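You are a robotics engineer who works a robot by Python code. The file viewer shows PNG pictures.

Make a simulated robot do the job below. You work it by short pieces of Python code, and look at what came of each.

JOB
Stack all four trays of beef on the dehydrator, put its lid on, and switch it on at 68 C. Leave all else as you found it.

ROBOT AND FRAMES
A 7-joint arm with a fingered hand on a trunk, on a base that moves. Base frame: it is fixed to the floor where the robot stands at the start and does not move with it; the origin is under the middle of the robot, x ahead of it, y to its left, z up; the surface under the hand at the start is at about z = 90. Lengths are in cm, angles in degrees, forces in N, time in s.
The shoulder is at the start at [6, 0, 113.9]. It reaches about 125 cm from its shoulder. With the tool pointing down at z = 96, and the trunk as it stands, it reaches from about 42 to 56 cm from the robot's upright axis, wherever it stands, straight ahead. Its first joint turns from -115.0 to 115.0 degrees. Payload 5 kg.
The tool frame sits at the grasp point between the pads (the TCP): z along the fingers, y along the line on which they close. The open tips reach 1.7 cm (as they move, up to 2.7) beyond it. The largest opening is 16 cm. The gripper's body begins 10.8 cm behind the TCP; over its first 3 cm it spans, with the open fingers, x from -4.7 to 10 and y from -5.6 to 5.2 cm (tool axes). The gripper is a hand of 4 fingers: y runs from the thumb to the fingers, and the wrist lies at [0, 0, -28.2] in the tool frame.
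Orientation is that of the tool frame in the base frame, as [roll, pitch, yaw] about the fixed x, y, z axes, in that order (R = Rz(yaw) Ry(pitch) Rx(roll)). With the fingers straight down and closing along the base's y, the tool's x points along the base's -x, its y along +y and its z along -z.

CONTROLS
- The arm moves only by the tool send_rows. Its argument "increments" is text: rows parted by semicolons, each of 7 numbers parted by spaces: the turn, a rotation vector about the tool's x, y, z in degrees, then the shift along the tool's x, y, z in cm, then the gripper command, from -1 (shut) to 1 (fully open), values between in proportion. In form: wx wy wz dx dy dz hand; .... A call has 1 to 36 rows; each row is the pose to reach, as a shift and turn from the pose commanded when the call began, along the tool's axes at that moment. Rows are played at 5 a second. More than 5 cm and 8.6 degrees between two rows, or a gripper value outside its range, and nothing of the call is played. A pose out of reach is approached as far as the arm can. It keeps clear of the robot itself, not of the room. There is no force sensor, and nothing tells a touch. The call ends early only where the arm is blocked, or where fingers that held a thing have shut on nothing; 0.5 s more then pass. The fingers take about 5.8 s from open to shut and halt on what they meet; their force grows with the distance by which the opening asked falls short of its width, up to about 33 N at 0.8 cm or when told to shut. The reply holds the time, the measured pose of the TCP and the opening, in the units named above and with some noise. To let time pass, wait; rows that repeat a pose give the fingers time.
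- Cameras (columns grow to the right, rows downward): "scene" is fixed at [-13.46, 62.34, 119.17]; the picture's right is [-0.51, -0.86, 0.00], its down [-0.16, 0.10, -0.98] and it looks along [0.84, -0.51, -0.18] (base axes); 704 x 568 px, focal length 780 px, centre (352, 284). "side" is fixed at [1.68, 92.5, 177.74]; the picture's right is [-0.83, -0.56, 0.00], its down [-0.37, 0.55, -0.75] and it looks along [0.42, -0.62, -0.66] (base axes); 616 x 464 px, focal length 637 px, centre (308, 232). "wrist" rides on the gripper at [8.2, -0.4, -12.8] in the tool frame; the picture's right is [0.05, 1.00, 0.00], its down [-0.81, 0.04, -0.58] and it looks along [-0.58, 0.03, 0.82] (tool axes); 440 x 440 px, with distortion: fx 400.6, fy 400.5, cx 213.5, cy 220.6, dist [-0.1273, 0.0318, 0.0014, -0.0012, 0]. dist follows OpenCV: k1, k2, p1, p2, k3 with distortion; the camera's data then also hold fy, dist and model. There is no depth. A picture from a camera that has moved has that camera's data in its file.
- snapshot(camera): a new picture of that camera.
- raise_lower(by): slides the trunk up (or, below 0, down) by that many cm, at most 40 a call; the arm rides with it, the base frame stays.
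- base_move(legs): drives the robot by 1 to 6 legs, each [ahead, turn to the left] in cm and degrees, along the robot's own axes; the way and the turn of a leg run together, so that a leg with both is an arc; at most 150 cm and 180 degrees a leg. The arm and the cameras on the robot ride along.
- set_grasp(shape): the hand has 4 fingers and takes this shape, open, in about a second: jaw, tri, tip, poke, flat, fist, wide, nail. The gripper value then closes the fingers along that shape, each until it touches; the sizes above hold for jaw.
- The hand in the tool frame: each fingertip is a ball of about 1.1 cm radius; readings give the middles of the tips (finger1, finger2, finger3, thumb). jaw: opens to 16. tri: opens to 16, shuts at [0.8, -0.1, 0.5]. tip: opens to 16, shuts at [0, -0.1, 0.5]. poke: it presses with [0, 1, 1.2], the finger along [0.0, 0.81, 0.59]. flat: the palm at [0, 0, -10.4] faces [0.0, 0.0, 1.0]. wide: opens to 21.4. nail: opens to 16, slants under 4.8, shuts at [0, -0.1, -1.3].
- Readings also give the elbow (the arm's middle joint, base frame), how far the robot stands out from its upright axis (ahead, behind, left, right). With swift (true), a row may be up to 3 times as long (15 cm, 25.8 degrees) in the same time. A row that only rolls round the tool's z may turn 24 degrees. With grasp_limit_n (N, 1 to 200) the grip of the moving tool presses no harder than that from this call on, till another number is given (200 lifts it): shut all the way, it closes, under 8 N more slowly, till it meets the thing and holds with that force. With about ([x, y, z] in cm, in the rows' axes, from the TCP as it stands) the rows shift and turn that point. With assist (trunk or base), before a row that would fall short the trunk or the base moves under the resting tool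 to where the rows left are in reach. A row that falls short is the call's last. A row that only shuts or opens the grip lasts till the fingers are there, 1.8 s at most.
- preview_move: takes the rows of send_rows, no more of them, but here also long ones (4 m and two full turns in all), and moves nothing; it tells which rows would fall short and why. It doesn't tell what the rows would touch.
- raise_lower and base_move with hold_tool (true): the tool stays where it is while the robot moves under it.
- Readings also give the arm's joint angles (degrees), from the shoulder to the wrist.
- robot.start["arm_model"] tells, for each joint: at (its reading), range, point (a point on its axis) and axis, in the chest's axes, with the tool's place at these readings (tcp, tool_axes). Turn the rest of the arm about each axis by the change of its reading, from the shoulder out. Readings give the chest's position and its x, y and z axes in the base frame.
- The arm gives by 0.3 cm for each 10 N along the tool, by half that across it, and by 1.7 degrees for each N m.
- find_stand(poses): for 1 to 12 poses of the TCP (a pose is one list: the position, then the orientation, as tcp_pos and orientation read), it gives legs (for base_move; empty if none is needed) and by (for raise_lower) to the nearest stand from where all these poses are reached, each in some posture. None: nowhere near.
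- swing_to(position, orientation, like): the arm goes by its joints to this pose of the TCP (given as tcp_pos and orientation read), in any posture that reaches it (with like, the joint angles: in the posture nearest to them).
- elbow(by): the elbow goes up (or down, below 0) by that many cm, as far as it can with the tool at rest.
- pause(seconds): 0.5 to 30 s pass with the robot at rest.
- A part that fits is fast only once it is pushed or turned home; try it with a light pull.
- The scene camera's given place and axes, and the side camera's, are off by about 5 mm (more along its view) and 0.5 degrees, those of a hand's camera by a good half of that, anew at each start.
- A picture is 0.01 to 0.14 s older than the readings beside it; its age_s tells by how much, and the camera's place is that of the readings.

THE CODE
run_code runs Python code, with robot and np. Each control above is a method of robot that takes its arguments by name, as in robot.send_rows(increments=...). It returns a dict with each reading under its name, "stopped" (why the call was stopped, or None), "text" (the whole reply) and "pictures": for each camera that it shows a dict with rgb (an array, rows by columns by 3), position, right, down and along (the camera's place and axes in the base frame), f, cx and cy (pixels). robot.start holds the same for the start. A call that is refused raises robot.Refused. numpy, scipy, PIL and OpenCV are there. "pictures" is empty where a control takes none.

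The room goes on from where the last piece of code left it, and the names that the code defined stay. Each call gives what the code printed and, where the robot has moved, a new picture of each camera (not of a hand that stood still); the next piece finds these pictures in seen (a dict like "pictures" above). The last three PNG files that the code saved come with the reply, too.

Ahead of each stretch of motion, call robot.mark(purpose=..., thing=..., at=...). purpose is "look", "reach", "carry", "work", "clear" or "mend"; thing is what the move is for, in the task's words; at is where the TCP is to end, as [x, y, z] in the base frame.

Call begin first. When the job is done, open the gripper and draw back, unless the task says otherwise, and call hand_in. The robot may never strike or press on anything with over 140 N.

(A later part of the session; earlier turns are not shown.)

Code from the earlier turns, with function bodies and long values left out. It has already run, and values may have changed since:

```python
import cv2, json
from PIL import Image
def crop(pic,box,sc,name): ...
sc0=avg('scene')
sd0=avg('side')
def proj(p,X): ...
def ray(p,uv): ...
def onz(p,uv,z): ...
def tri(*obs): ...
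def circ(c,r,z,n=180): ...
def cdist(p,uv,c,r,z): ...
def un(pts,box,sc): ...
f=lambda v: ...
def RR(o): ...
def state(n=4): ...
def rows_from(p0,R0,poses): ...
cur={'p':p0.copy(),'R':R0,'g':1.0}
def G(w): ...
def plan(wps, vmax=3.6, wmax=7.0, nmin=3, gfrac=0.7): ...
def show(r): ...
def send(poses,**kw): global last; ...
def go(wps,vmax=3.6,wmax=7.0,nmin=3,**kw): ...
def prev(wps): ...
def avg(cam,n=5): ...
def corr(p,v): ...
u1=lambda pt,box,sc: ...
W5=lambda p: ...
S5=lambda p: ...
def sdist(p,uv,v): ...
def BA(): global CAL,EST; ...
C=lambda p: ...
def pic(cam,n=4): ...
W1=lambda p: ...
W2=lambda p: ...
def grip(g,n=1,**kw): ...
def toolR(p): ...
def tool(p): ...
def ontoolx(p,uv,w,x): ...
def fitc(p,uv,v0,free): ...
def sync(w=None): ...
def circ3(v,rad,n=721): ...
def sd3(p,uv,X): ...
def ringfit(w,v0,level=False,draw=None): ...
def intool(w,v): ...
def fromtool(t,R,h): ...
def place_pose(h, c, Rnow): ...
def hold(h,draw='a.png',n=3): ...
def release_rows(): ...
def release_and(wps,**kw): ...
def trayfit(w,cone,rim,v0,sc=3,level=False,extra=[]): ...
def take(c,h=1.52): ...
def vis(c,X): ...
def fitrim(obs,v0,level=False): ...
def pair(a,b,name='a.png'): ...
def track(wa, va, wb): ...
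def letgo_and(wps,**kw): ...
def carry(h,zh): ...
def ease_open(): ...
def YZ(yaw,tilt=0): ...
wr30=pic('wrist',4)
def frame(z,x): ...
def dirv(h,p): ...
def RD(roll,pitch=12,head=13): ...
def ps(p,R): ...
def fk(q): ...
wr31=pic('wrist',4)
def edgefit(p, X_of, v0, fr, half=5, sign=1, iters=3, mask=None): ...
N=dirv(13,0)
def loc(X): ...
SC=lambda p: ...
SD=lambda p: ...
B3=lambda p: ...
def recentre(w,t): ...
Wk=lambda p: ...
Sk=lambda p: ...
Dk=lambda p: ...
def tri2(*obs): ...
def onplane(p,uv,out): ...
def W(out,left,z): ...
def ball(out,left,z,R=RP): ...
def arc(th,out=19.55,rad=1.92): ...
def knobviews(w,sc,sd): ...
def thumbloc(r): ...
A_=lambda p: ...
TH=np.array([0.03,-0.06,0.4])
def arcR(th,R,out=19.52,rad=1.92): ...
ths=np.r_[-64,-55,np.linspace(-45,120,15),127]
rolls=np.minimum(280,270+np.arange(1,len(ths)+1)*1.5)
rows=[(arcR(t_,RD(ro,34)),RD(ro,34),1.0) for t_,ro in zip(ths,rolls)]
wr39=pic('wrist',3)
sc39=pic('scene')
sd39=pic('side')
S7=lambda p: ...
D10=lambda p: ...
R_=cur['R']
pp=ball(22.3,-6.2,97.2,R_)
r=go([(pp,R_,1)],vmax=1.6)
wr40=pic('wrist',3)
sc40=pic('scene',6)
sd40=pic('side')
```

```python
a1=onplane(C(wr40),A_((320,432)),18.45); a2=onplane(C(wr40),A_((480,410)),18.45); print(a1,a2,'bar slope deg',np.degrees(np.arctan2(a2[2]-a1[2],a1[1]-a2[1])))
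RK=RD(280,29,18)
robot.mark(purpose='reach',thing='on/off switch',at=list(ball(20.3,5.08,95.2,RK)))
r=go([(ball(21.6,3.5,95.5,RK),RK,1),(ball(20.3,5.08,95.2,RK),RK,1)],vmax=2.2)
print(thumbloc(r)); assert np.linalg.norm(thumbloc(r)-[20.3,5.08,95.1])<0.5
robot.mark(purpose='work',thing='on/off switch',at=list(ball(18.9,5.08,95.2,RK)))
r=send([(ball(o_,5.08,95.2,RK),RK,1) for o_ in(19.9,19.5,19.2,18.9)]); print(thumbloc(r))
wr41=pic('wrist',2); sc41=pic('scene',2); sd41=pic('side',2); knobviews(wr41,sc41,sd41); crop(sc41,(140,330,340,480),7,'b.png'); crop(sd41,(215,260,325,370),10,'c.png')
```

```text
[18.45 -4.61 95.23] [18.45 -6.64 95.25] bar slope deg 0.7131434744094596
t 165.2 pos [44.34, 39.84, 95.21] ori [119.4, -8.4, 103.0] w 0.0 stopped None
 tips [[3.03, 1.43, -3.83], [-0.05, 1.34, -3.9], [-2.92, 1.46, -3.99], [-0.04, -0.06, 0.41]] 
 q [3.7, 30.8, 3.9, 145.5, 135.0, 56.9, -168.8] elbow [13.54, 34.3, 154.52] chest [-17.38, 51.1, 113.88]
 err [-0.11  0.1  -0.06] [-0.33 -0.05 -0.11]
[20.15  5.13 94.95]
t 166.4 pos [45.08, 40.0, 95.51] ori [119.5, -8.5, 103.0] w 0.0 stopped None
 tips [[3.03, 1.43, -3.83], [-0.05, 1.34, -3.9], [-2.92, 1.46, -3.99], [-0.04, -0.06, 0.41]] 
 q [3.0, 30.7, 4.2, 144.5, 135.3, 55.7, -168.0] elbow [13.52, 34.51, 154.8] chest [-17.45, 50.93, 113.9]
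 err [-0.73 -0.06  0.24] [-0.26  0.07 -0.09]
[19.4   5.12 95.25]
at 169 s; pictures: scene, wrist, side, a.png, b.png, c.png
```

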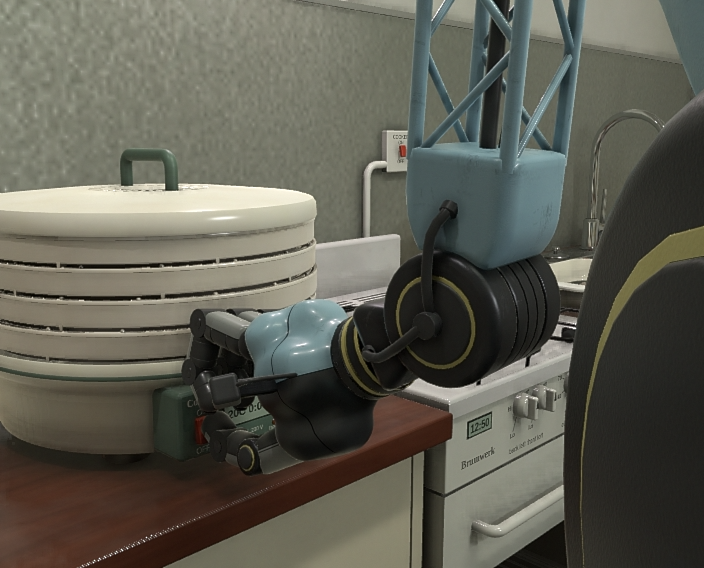

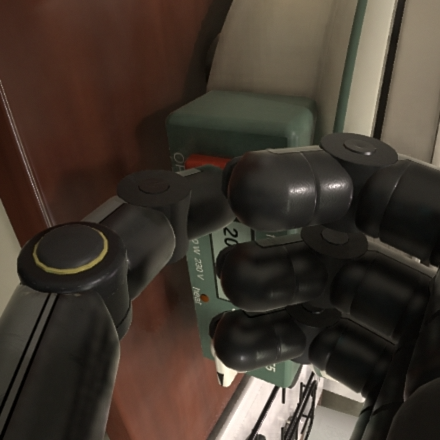

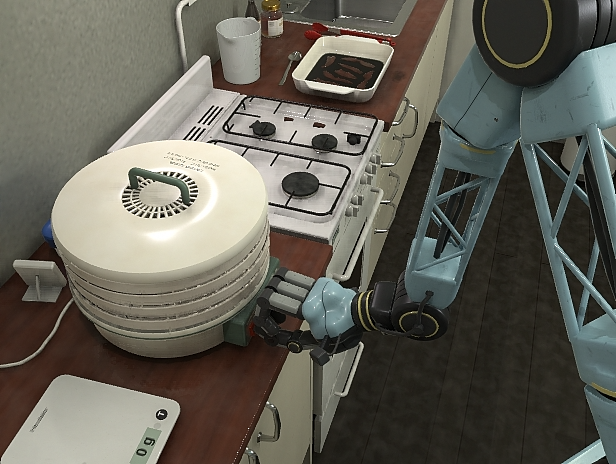

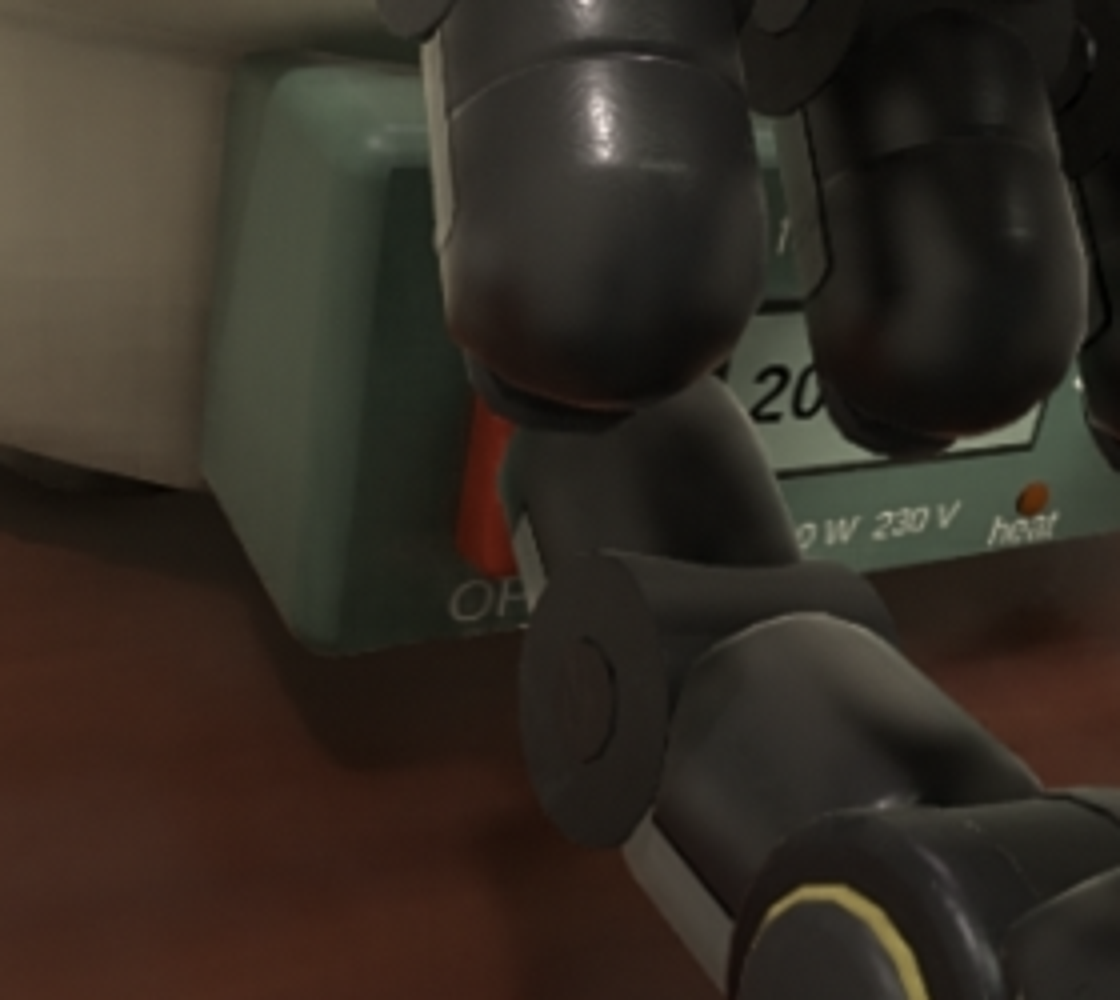

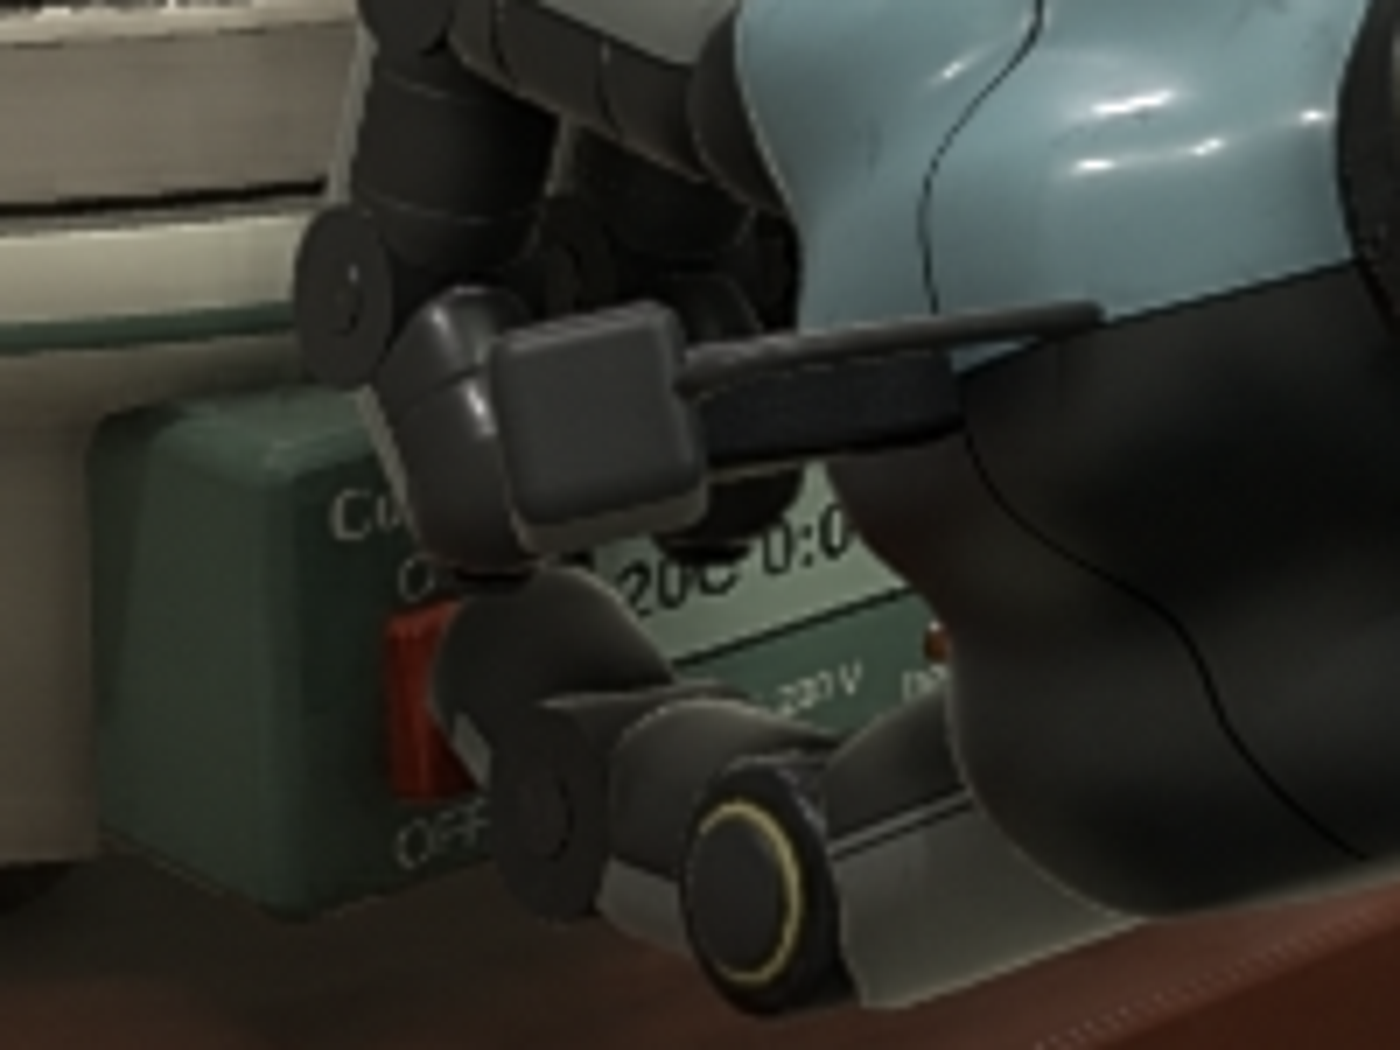

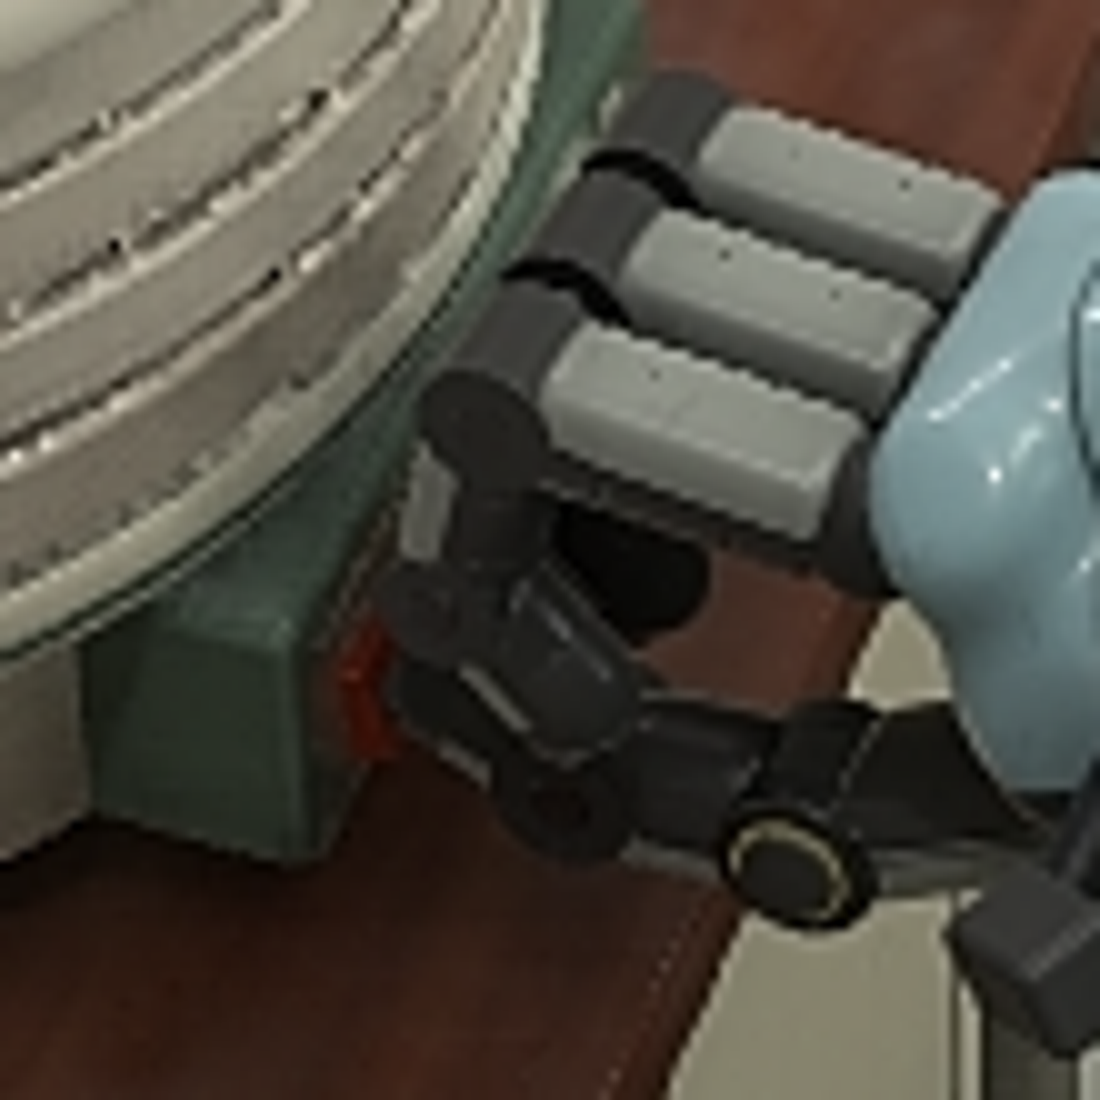

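```python
R2=RD(290,33,13); p2=ball(27,-12,103,R2)
prev([(ball(21.5,3.5,96,RK),RK,1),(p2,R2,1)])
robot.mark(purpose='clear',thing='on/off switch',at=list(p2))
r=go([(ball(20.6,4.8,95.6,RK),RK,1),(ball(22.8,-1,98,RK),RD(284,30,17),1),(p2,R2,1)],vmax=2.8)
wr42=pic('wrist',2); sc42=pic('scene',3); sd42=pic('side',3)
crop(sc42,(0,140,350,480),4,'a.png'); crop(sd42,(195,85,395,235),7,'b.png'); crop(sc42,(140,330,350,480),6,'c.png')
```

```text
every row is in reach
fingertips at the last pose, as now bent (base frame): [[39.2, 23.4, 107.2], [39.2, 20.5, 106.3], [39.2, 17.6, 105.5], [42.0, 21.6, 102.9]]
t 173.7 pos [41.7, 21.38, 103.12] ori [124.7, -16.4, 91.8] w 0.0 stopped None
 tips [[3.03, 1.43, -3.83], [-0.05, 1.34, -3.9], [-2.92, 1.46, -3.99], [-0.04, -0.06, 0.41]] 
 q [18.8, 21.0, -1.4, 135.3, 103.9, 48.1, -132.4] elbow [3.52, 32.82, 158.86] chest [-17.39, 51.14, 113.94]
 err [-0.06 -0.24  0.03] [-0.27  0.04  0.03]
at 177 s; pictures: scene, wrist, side, a.png, b.png, c.png
```

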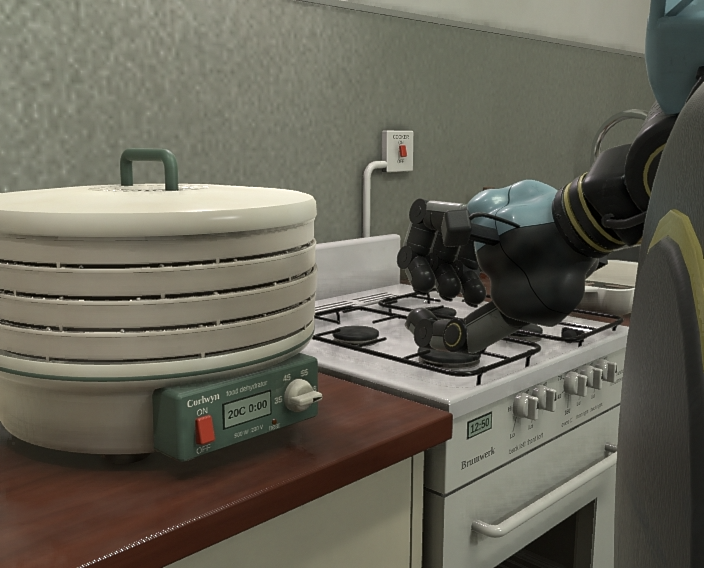

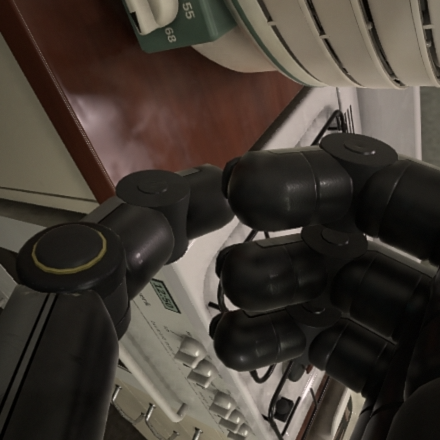

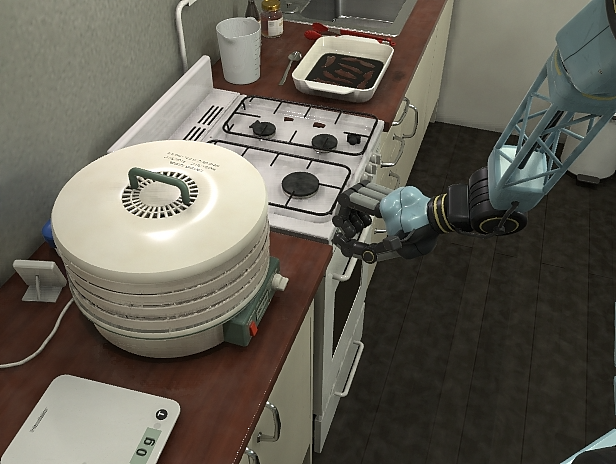

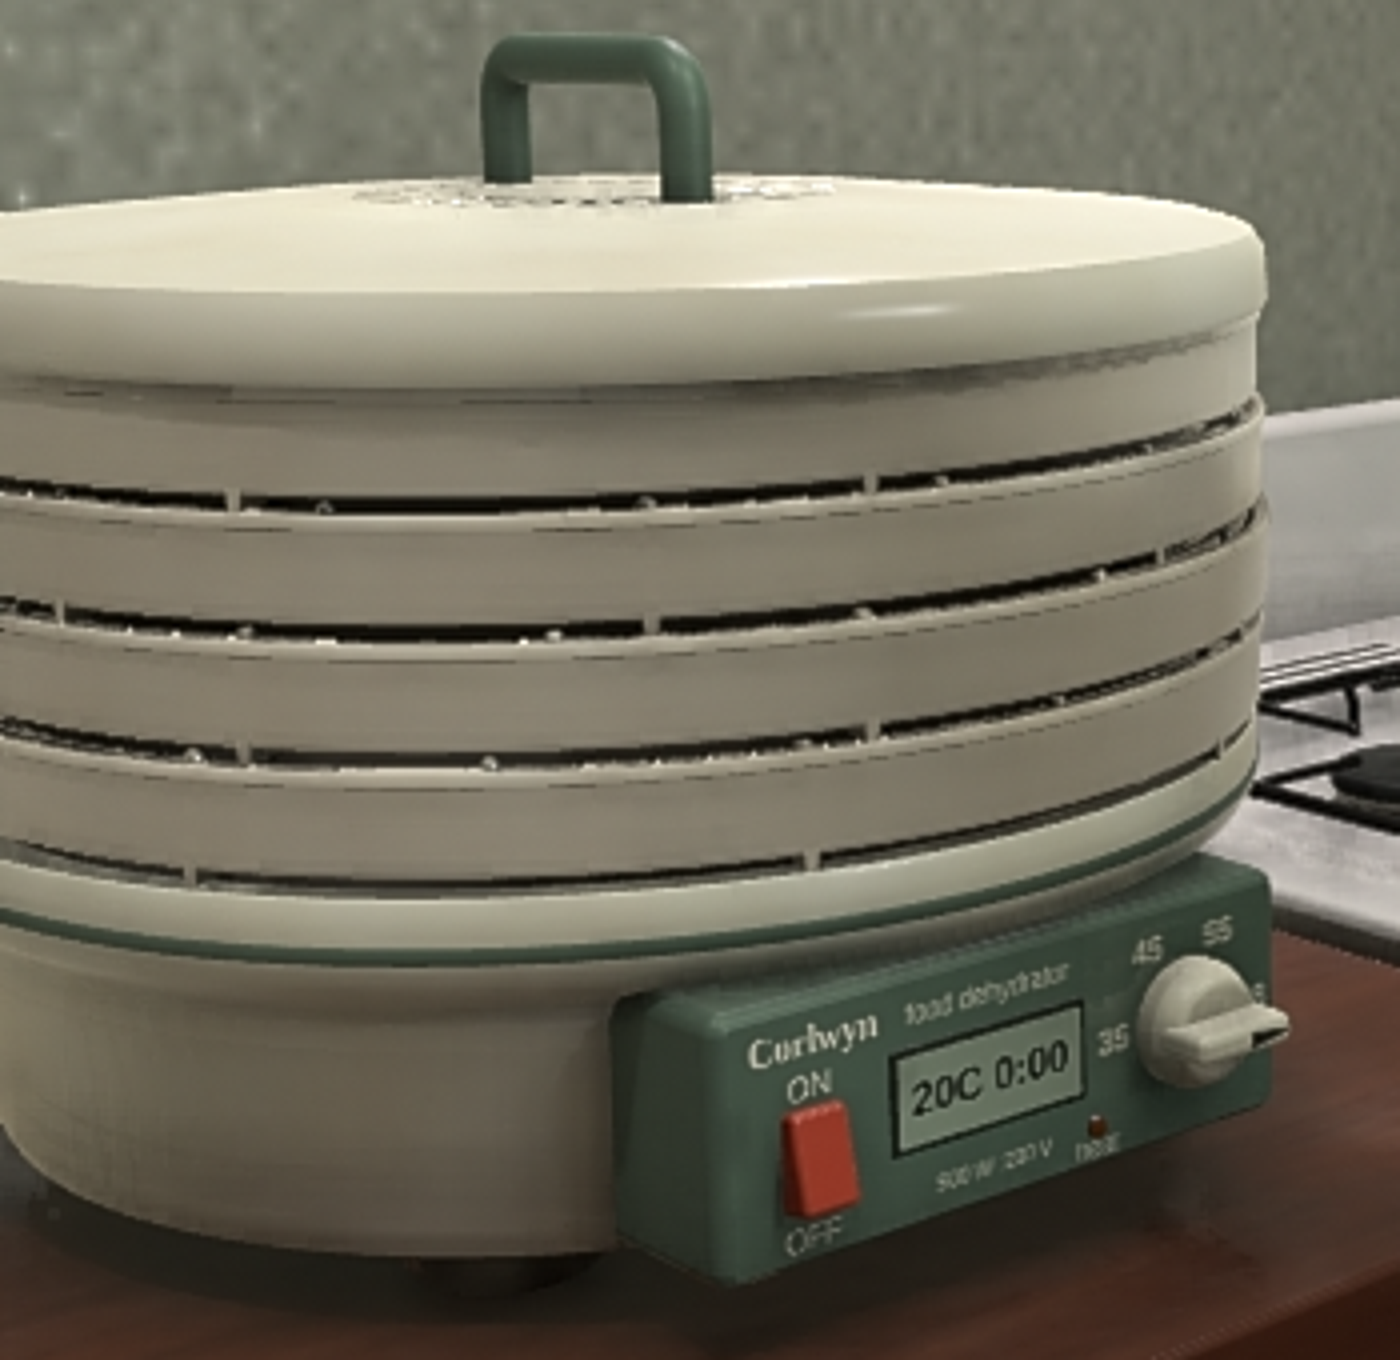

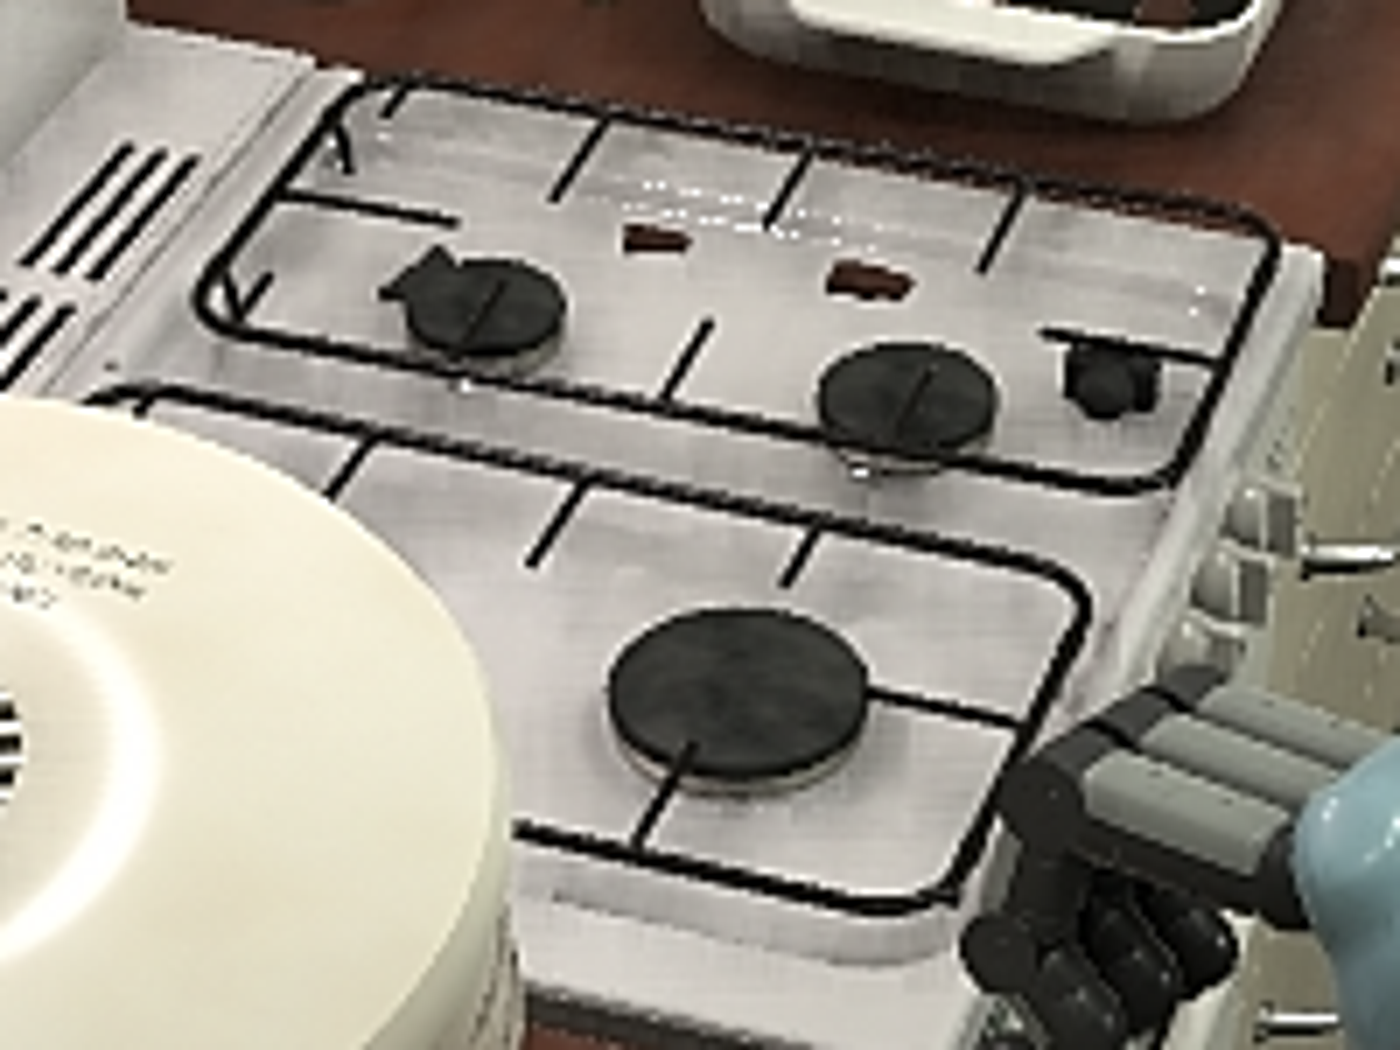

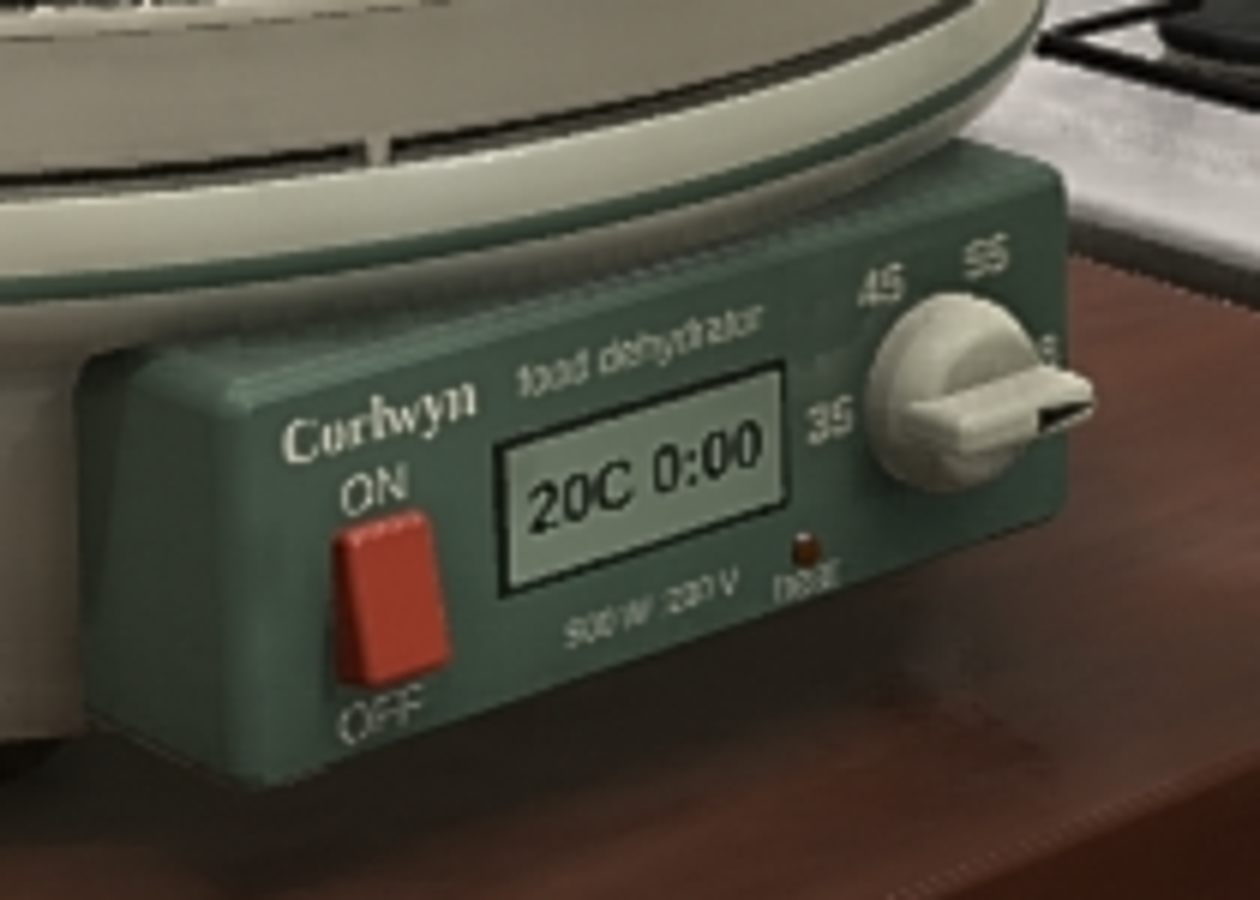

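```python
ims=[sc0['rgb'][385:440,190:330],sc42['rgb'][385:440,190:330]]
for i in range(4):
    r=robot.pause(seconds=5); p_=pic('scene',1); ims.append(p_['rgb'][385:440,190:330]); print(r['time_s'],p_['rgb'][421:424,273:276].mean((0,1)))
print(sc0['rgb'][421:424,274:277].mean((0,1)))
im=np.vstack([np.hstack(ims[i:i+2]) for i in(0,2,4)]); Image.fromarray(cv2.resize(im,None,fx=5,fy=5,interpolation=cv2.INTER_CUBIC)).save('a.png')
```

```text
184.2 [49.22 29.44 11.67]
189.9 [49.11 29.44 11.78]
195.6 [49.11 29.56 12.22]
201.3 [48.33 28.89 11.67]
[41.   22.56  8.56]
at 202 s; pictures: scene, wrist, side, a.png
```

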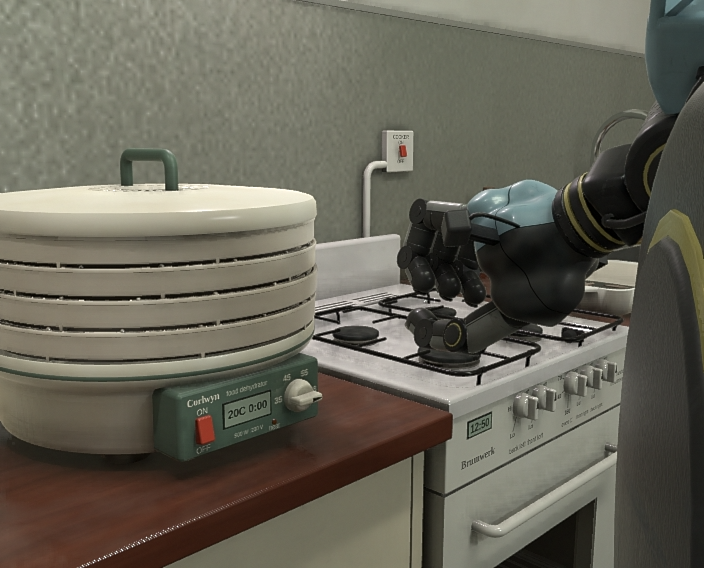

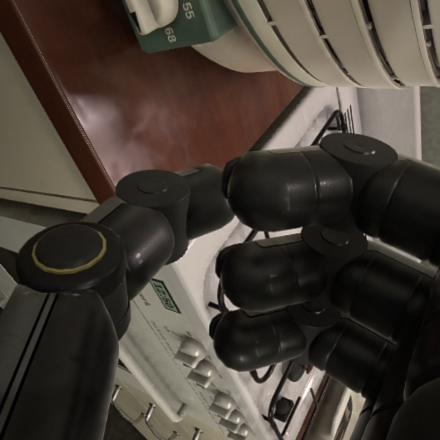

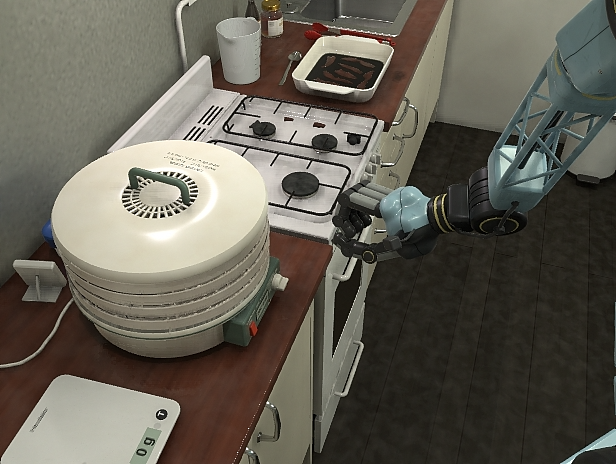

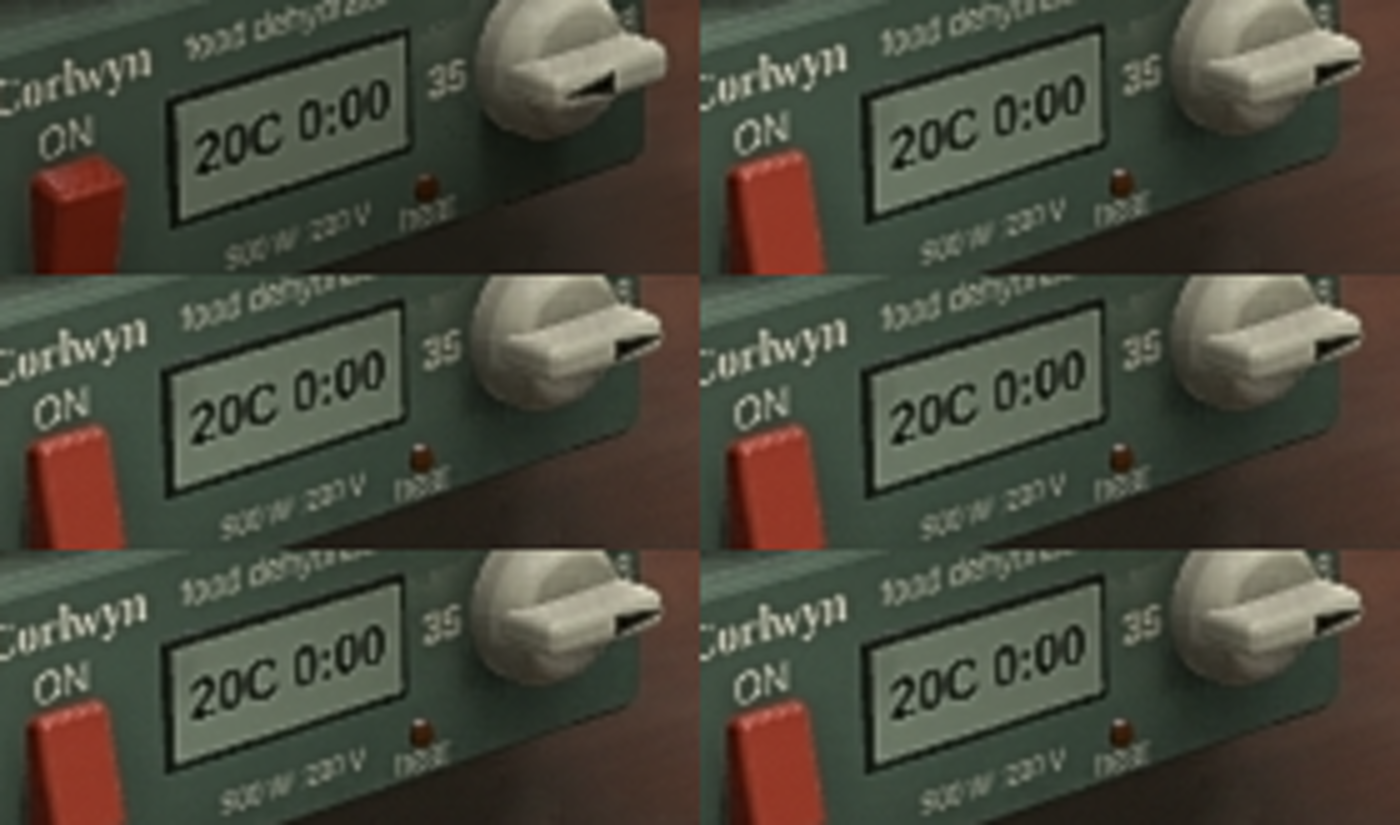

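```python
sc43=pic('scene',4); sd43=pic('side',4); wr43=pic('wrist',2)
from PIL import Image
Image.fromarray(np.clip(sc43['rgb'],0,255).astype(np.uint8)).resize((1408,1136),Image.LANCZOS).save('a.png')
Image.fromarray(np.clip(sd43['rgb'],0,255).astype(np.uint8)).resize((1232,928),Image.LANCZOS).save('b.png')
Image.fromarray(np.clip(wr43['rgb'],0,255).astype(np.uint8)).resize((880,880),Image.LANCZOS).save('c.png')
import inspect
```

```text
at 207 s; pictures: a.png, b.png, c.png
```

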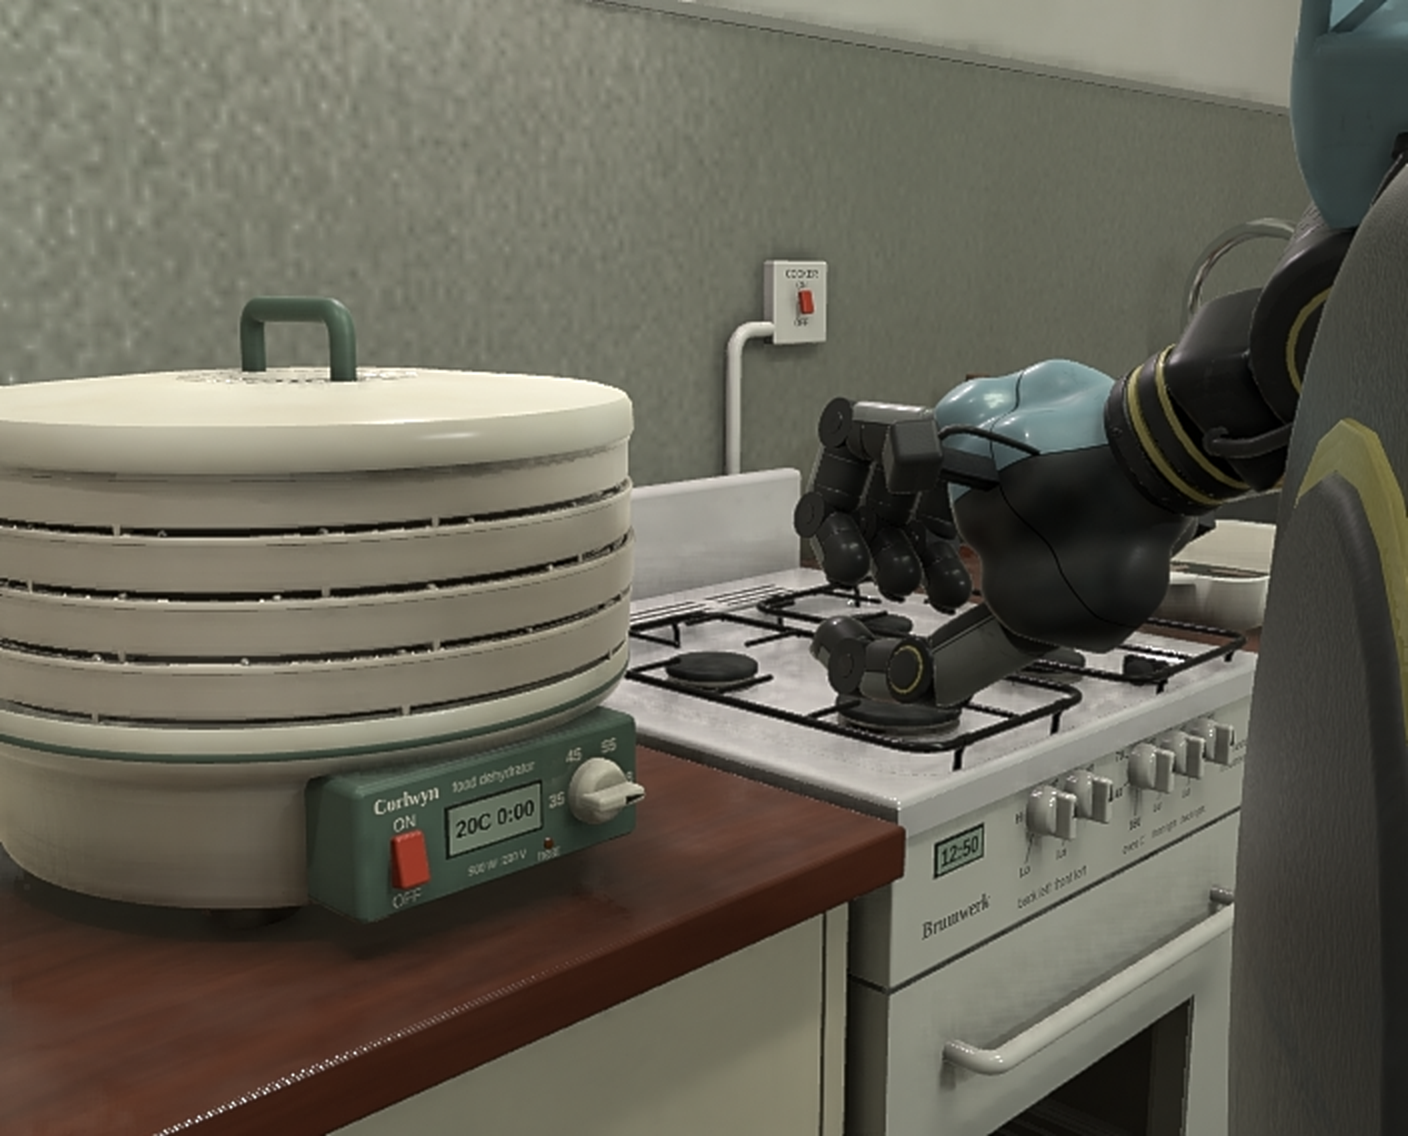

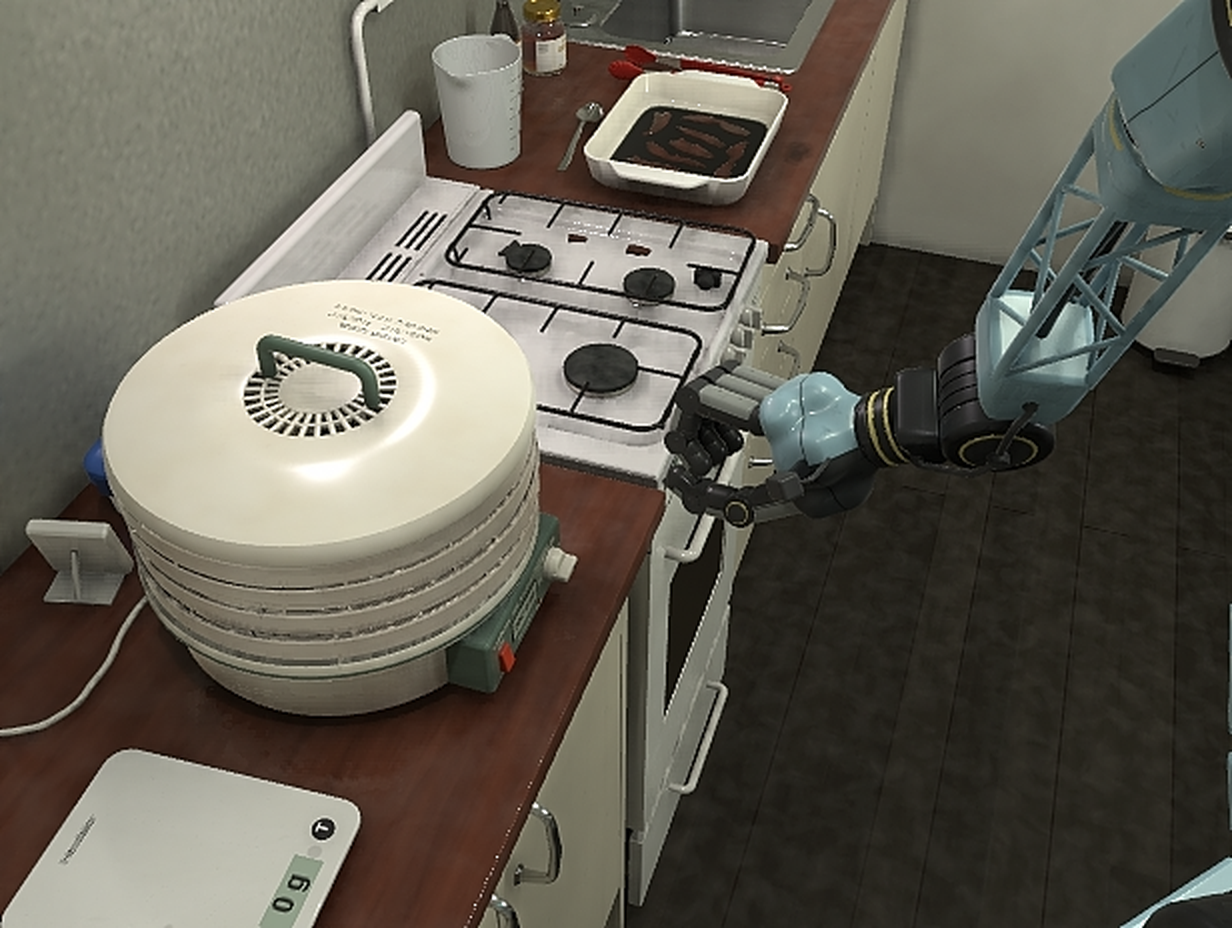

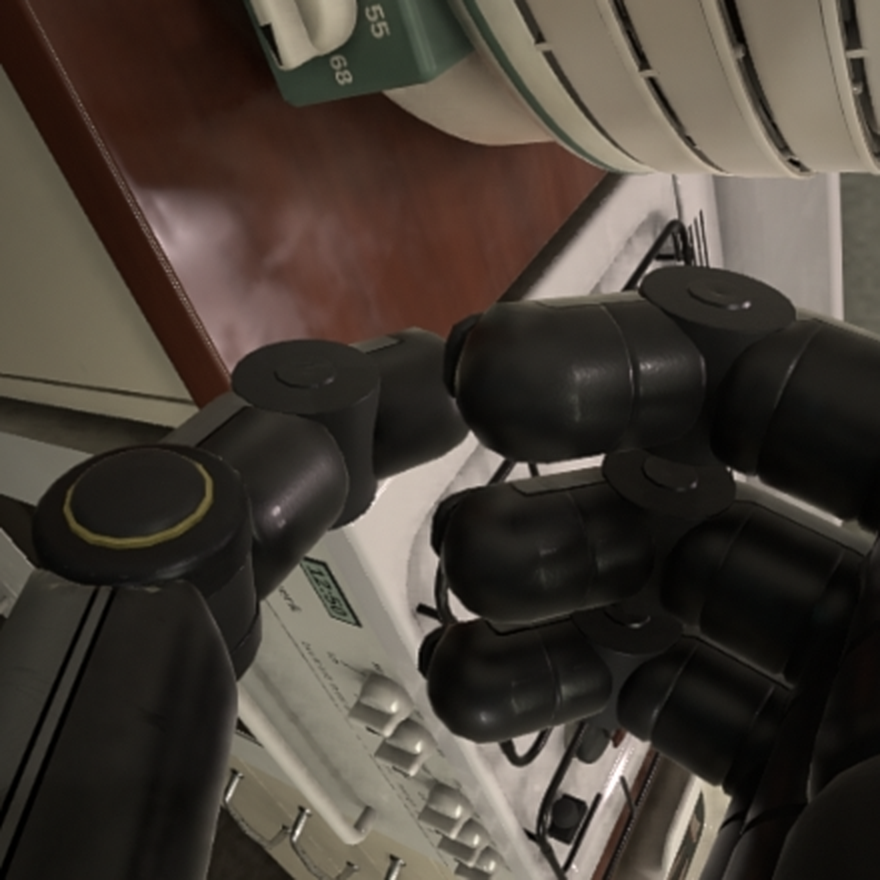

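```python
def sb(imgs,name,sc=1):
    ims=[Image.fromarray(np.clip(i,0,255).astype(np.uint8)) for i in imgs]
    ims=[i.resize((i.width*sc,i.height*sc),Image.BICUBIC) for i in ims]
    W_=sum(i.width for i in ims); H_=max(i.height for i in ims)
    o=Image.new('RGB',(W_,H_)); x=0
    for i in ims: o.paste(i,(x,0)); x+=i.width
    o.save(name)
sb([sc0['rgb'][350:470,150:330],sc43['rgb'][350:470,150:330]],'a.png',5)
sb([wr30['rgb'],wr31['rgb']],'b.png',2)
sb([sd0['rgb'][70:190,200:400],sd43['rgb'][70:190,200:400]],'c.png',5)
```

```text
at 207 s; pictures: a.png, b.png, c.png
```

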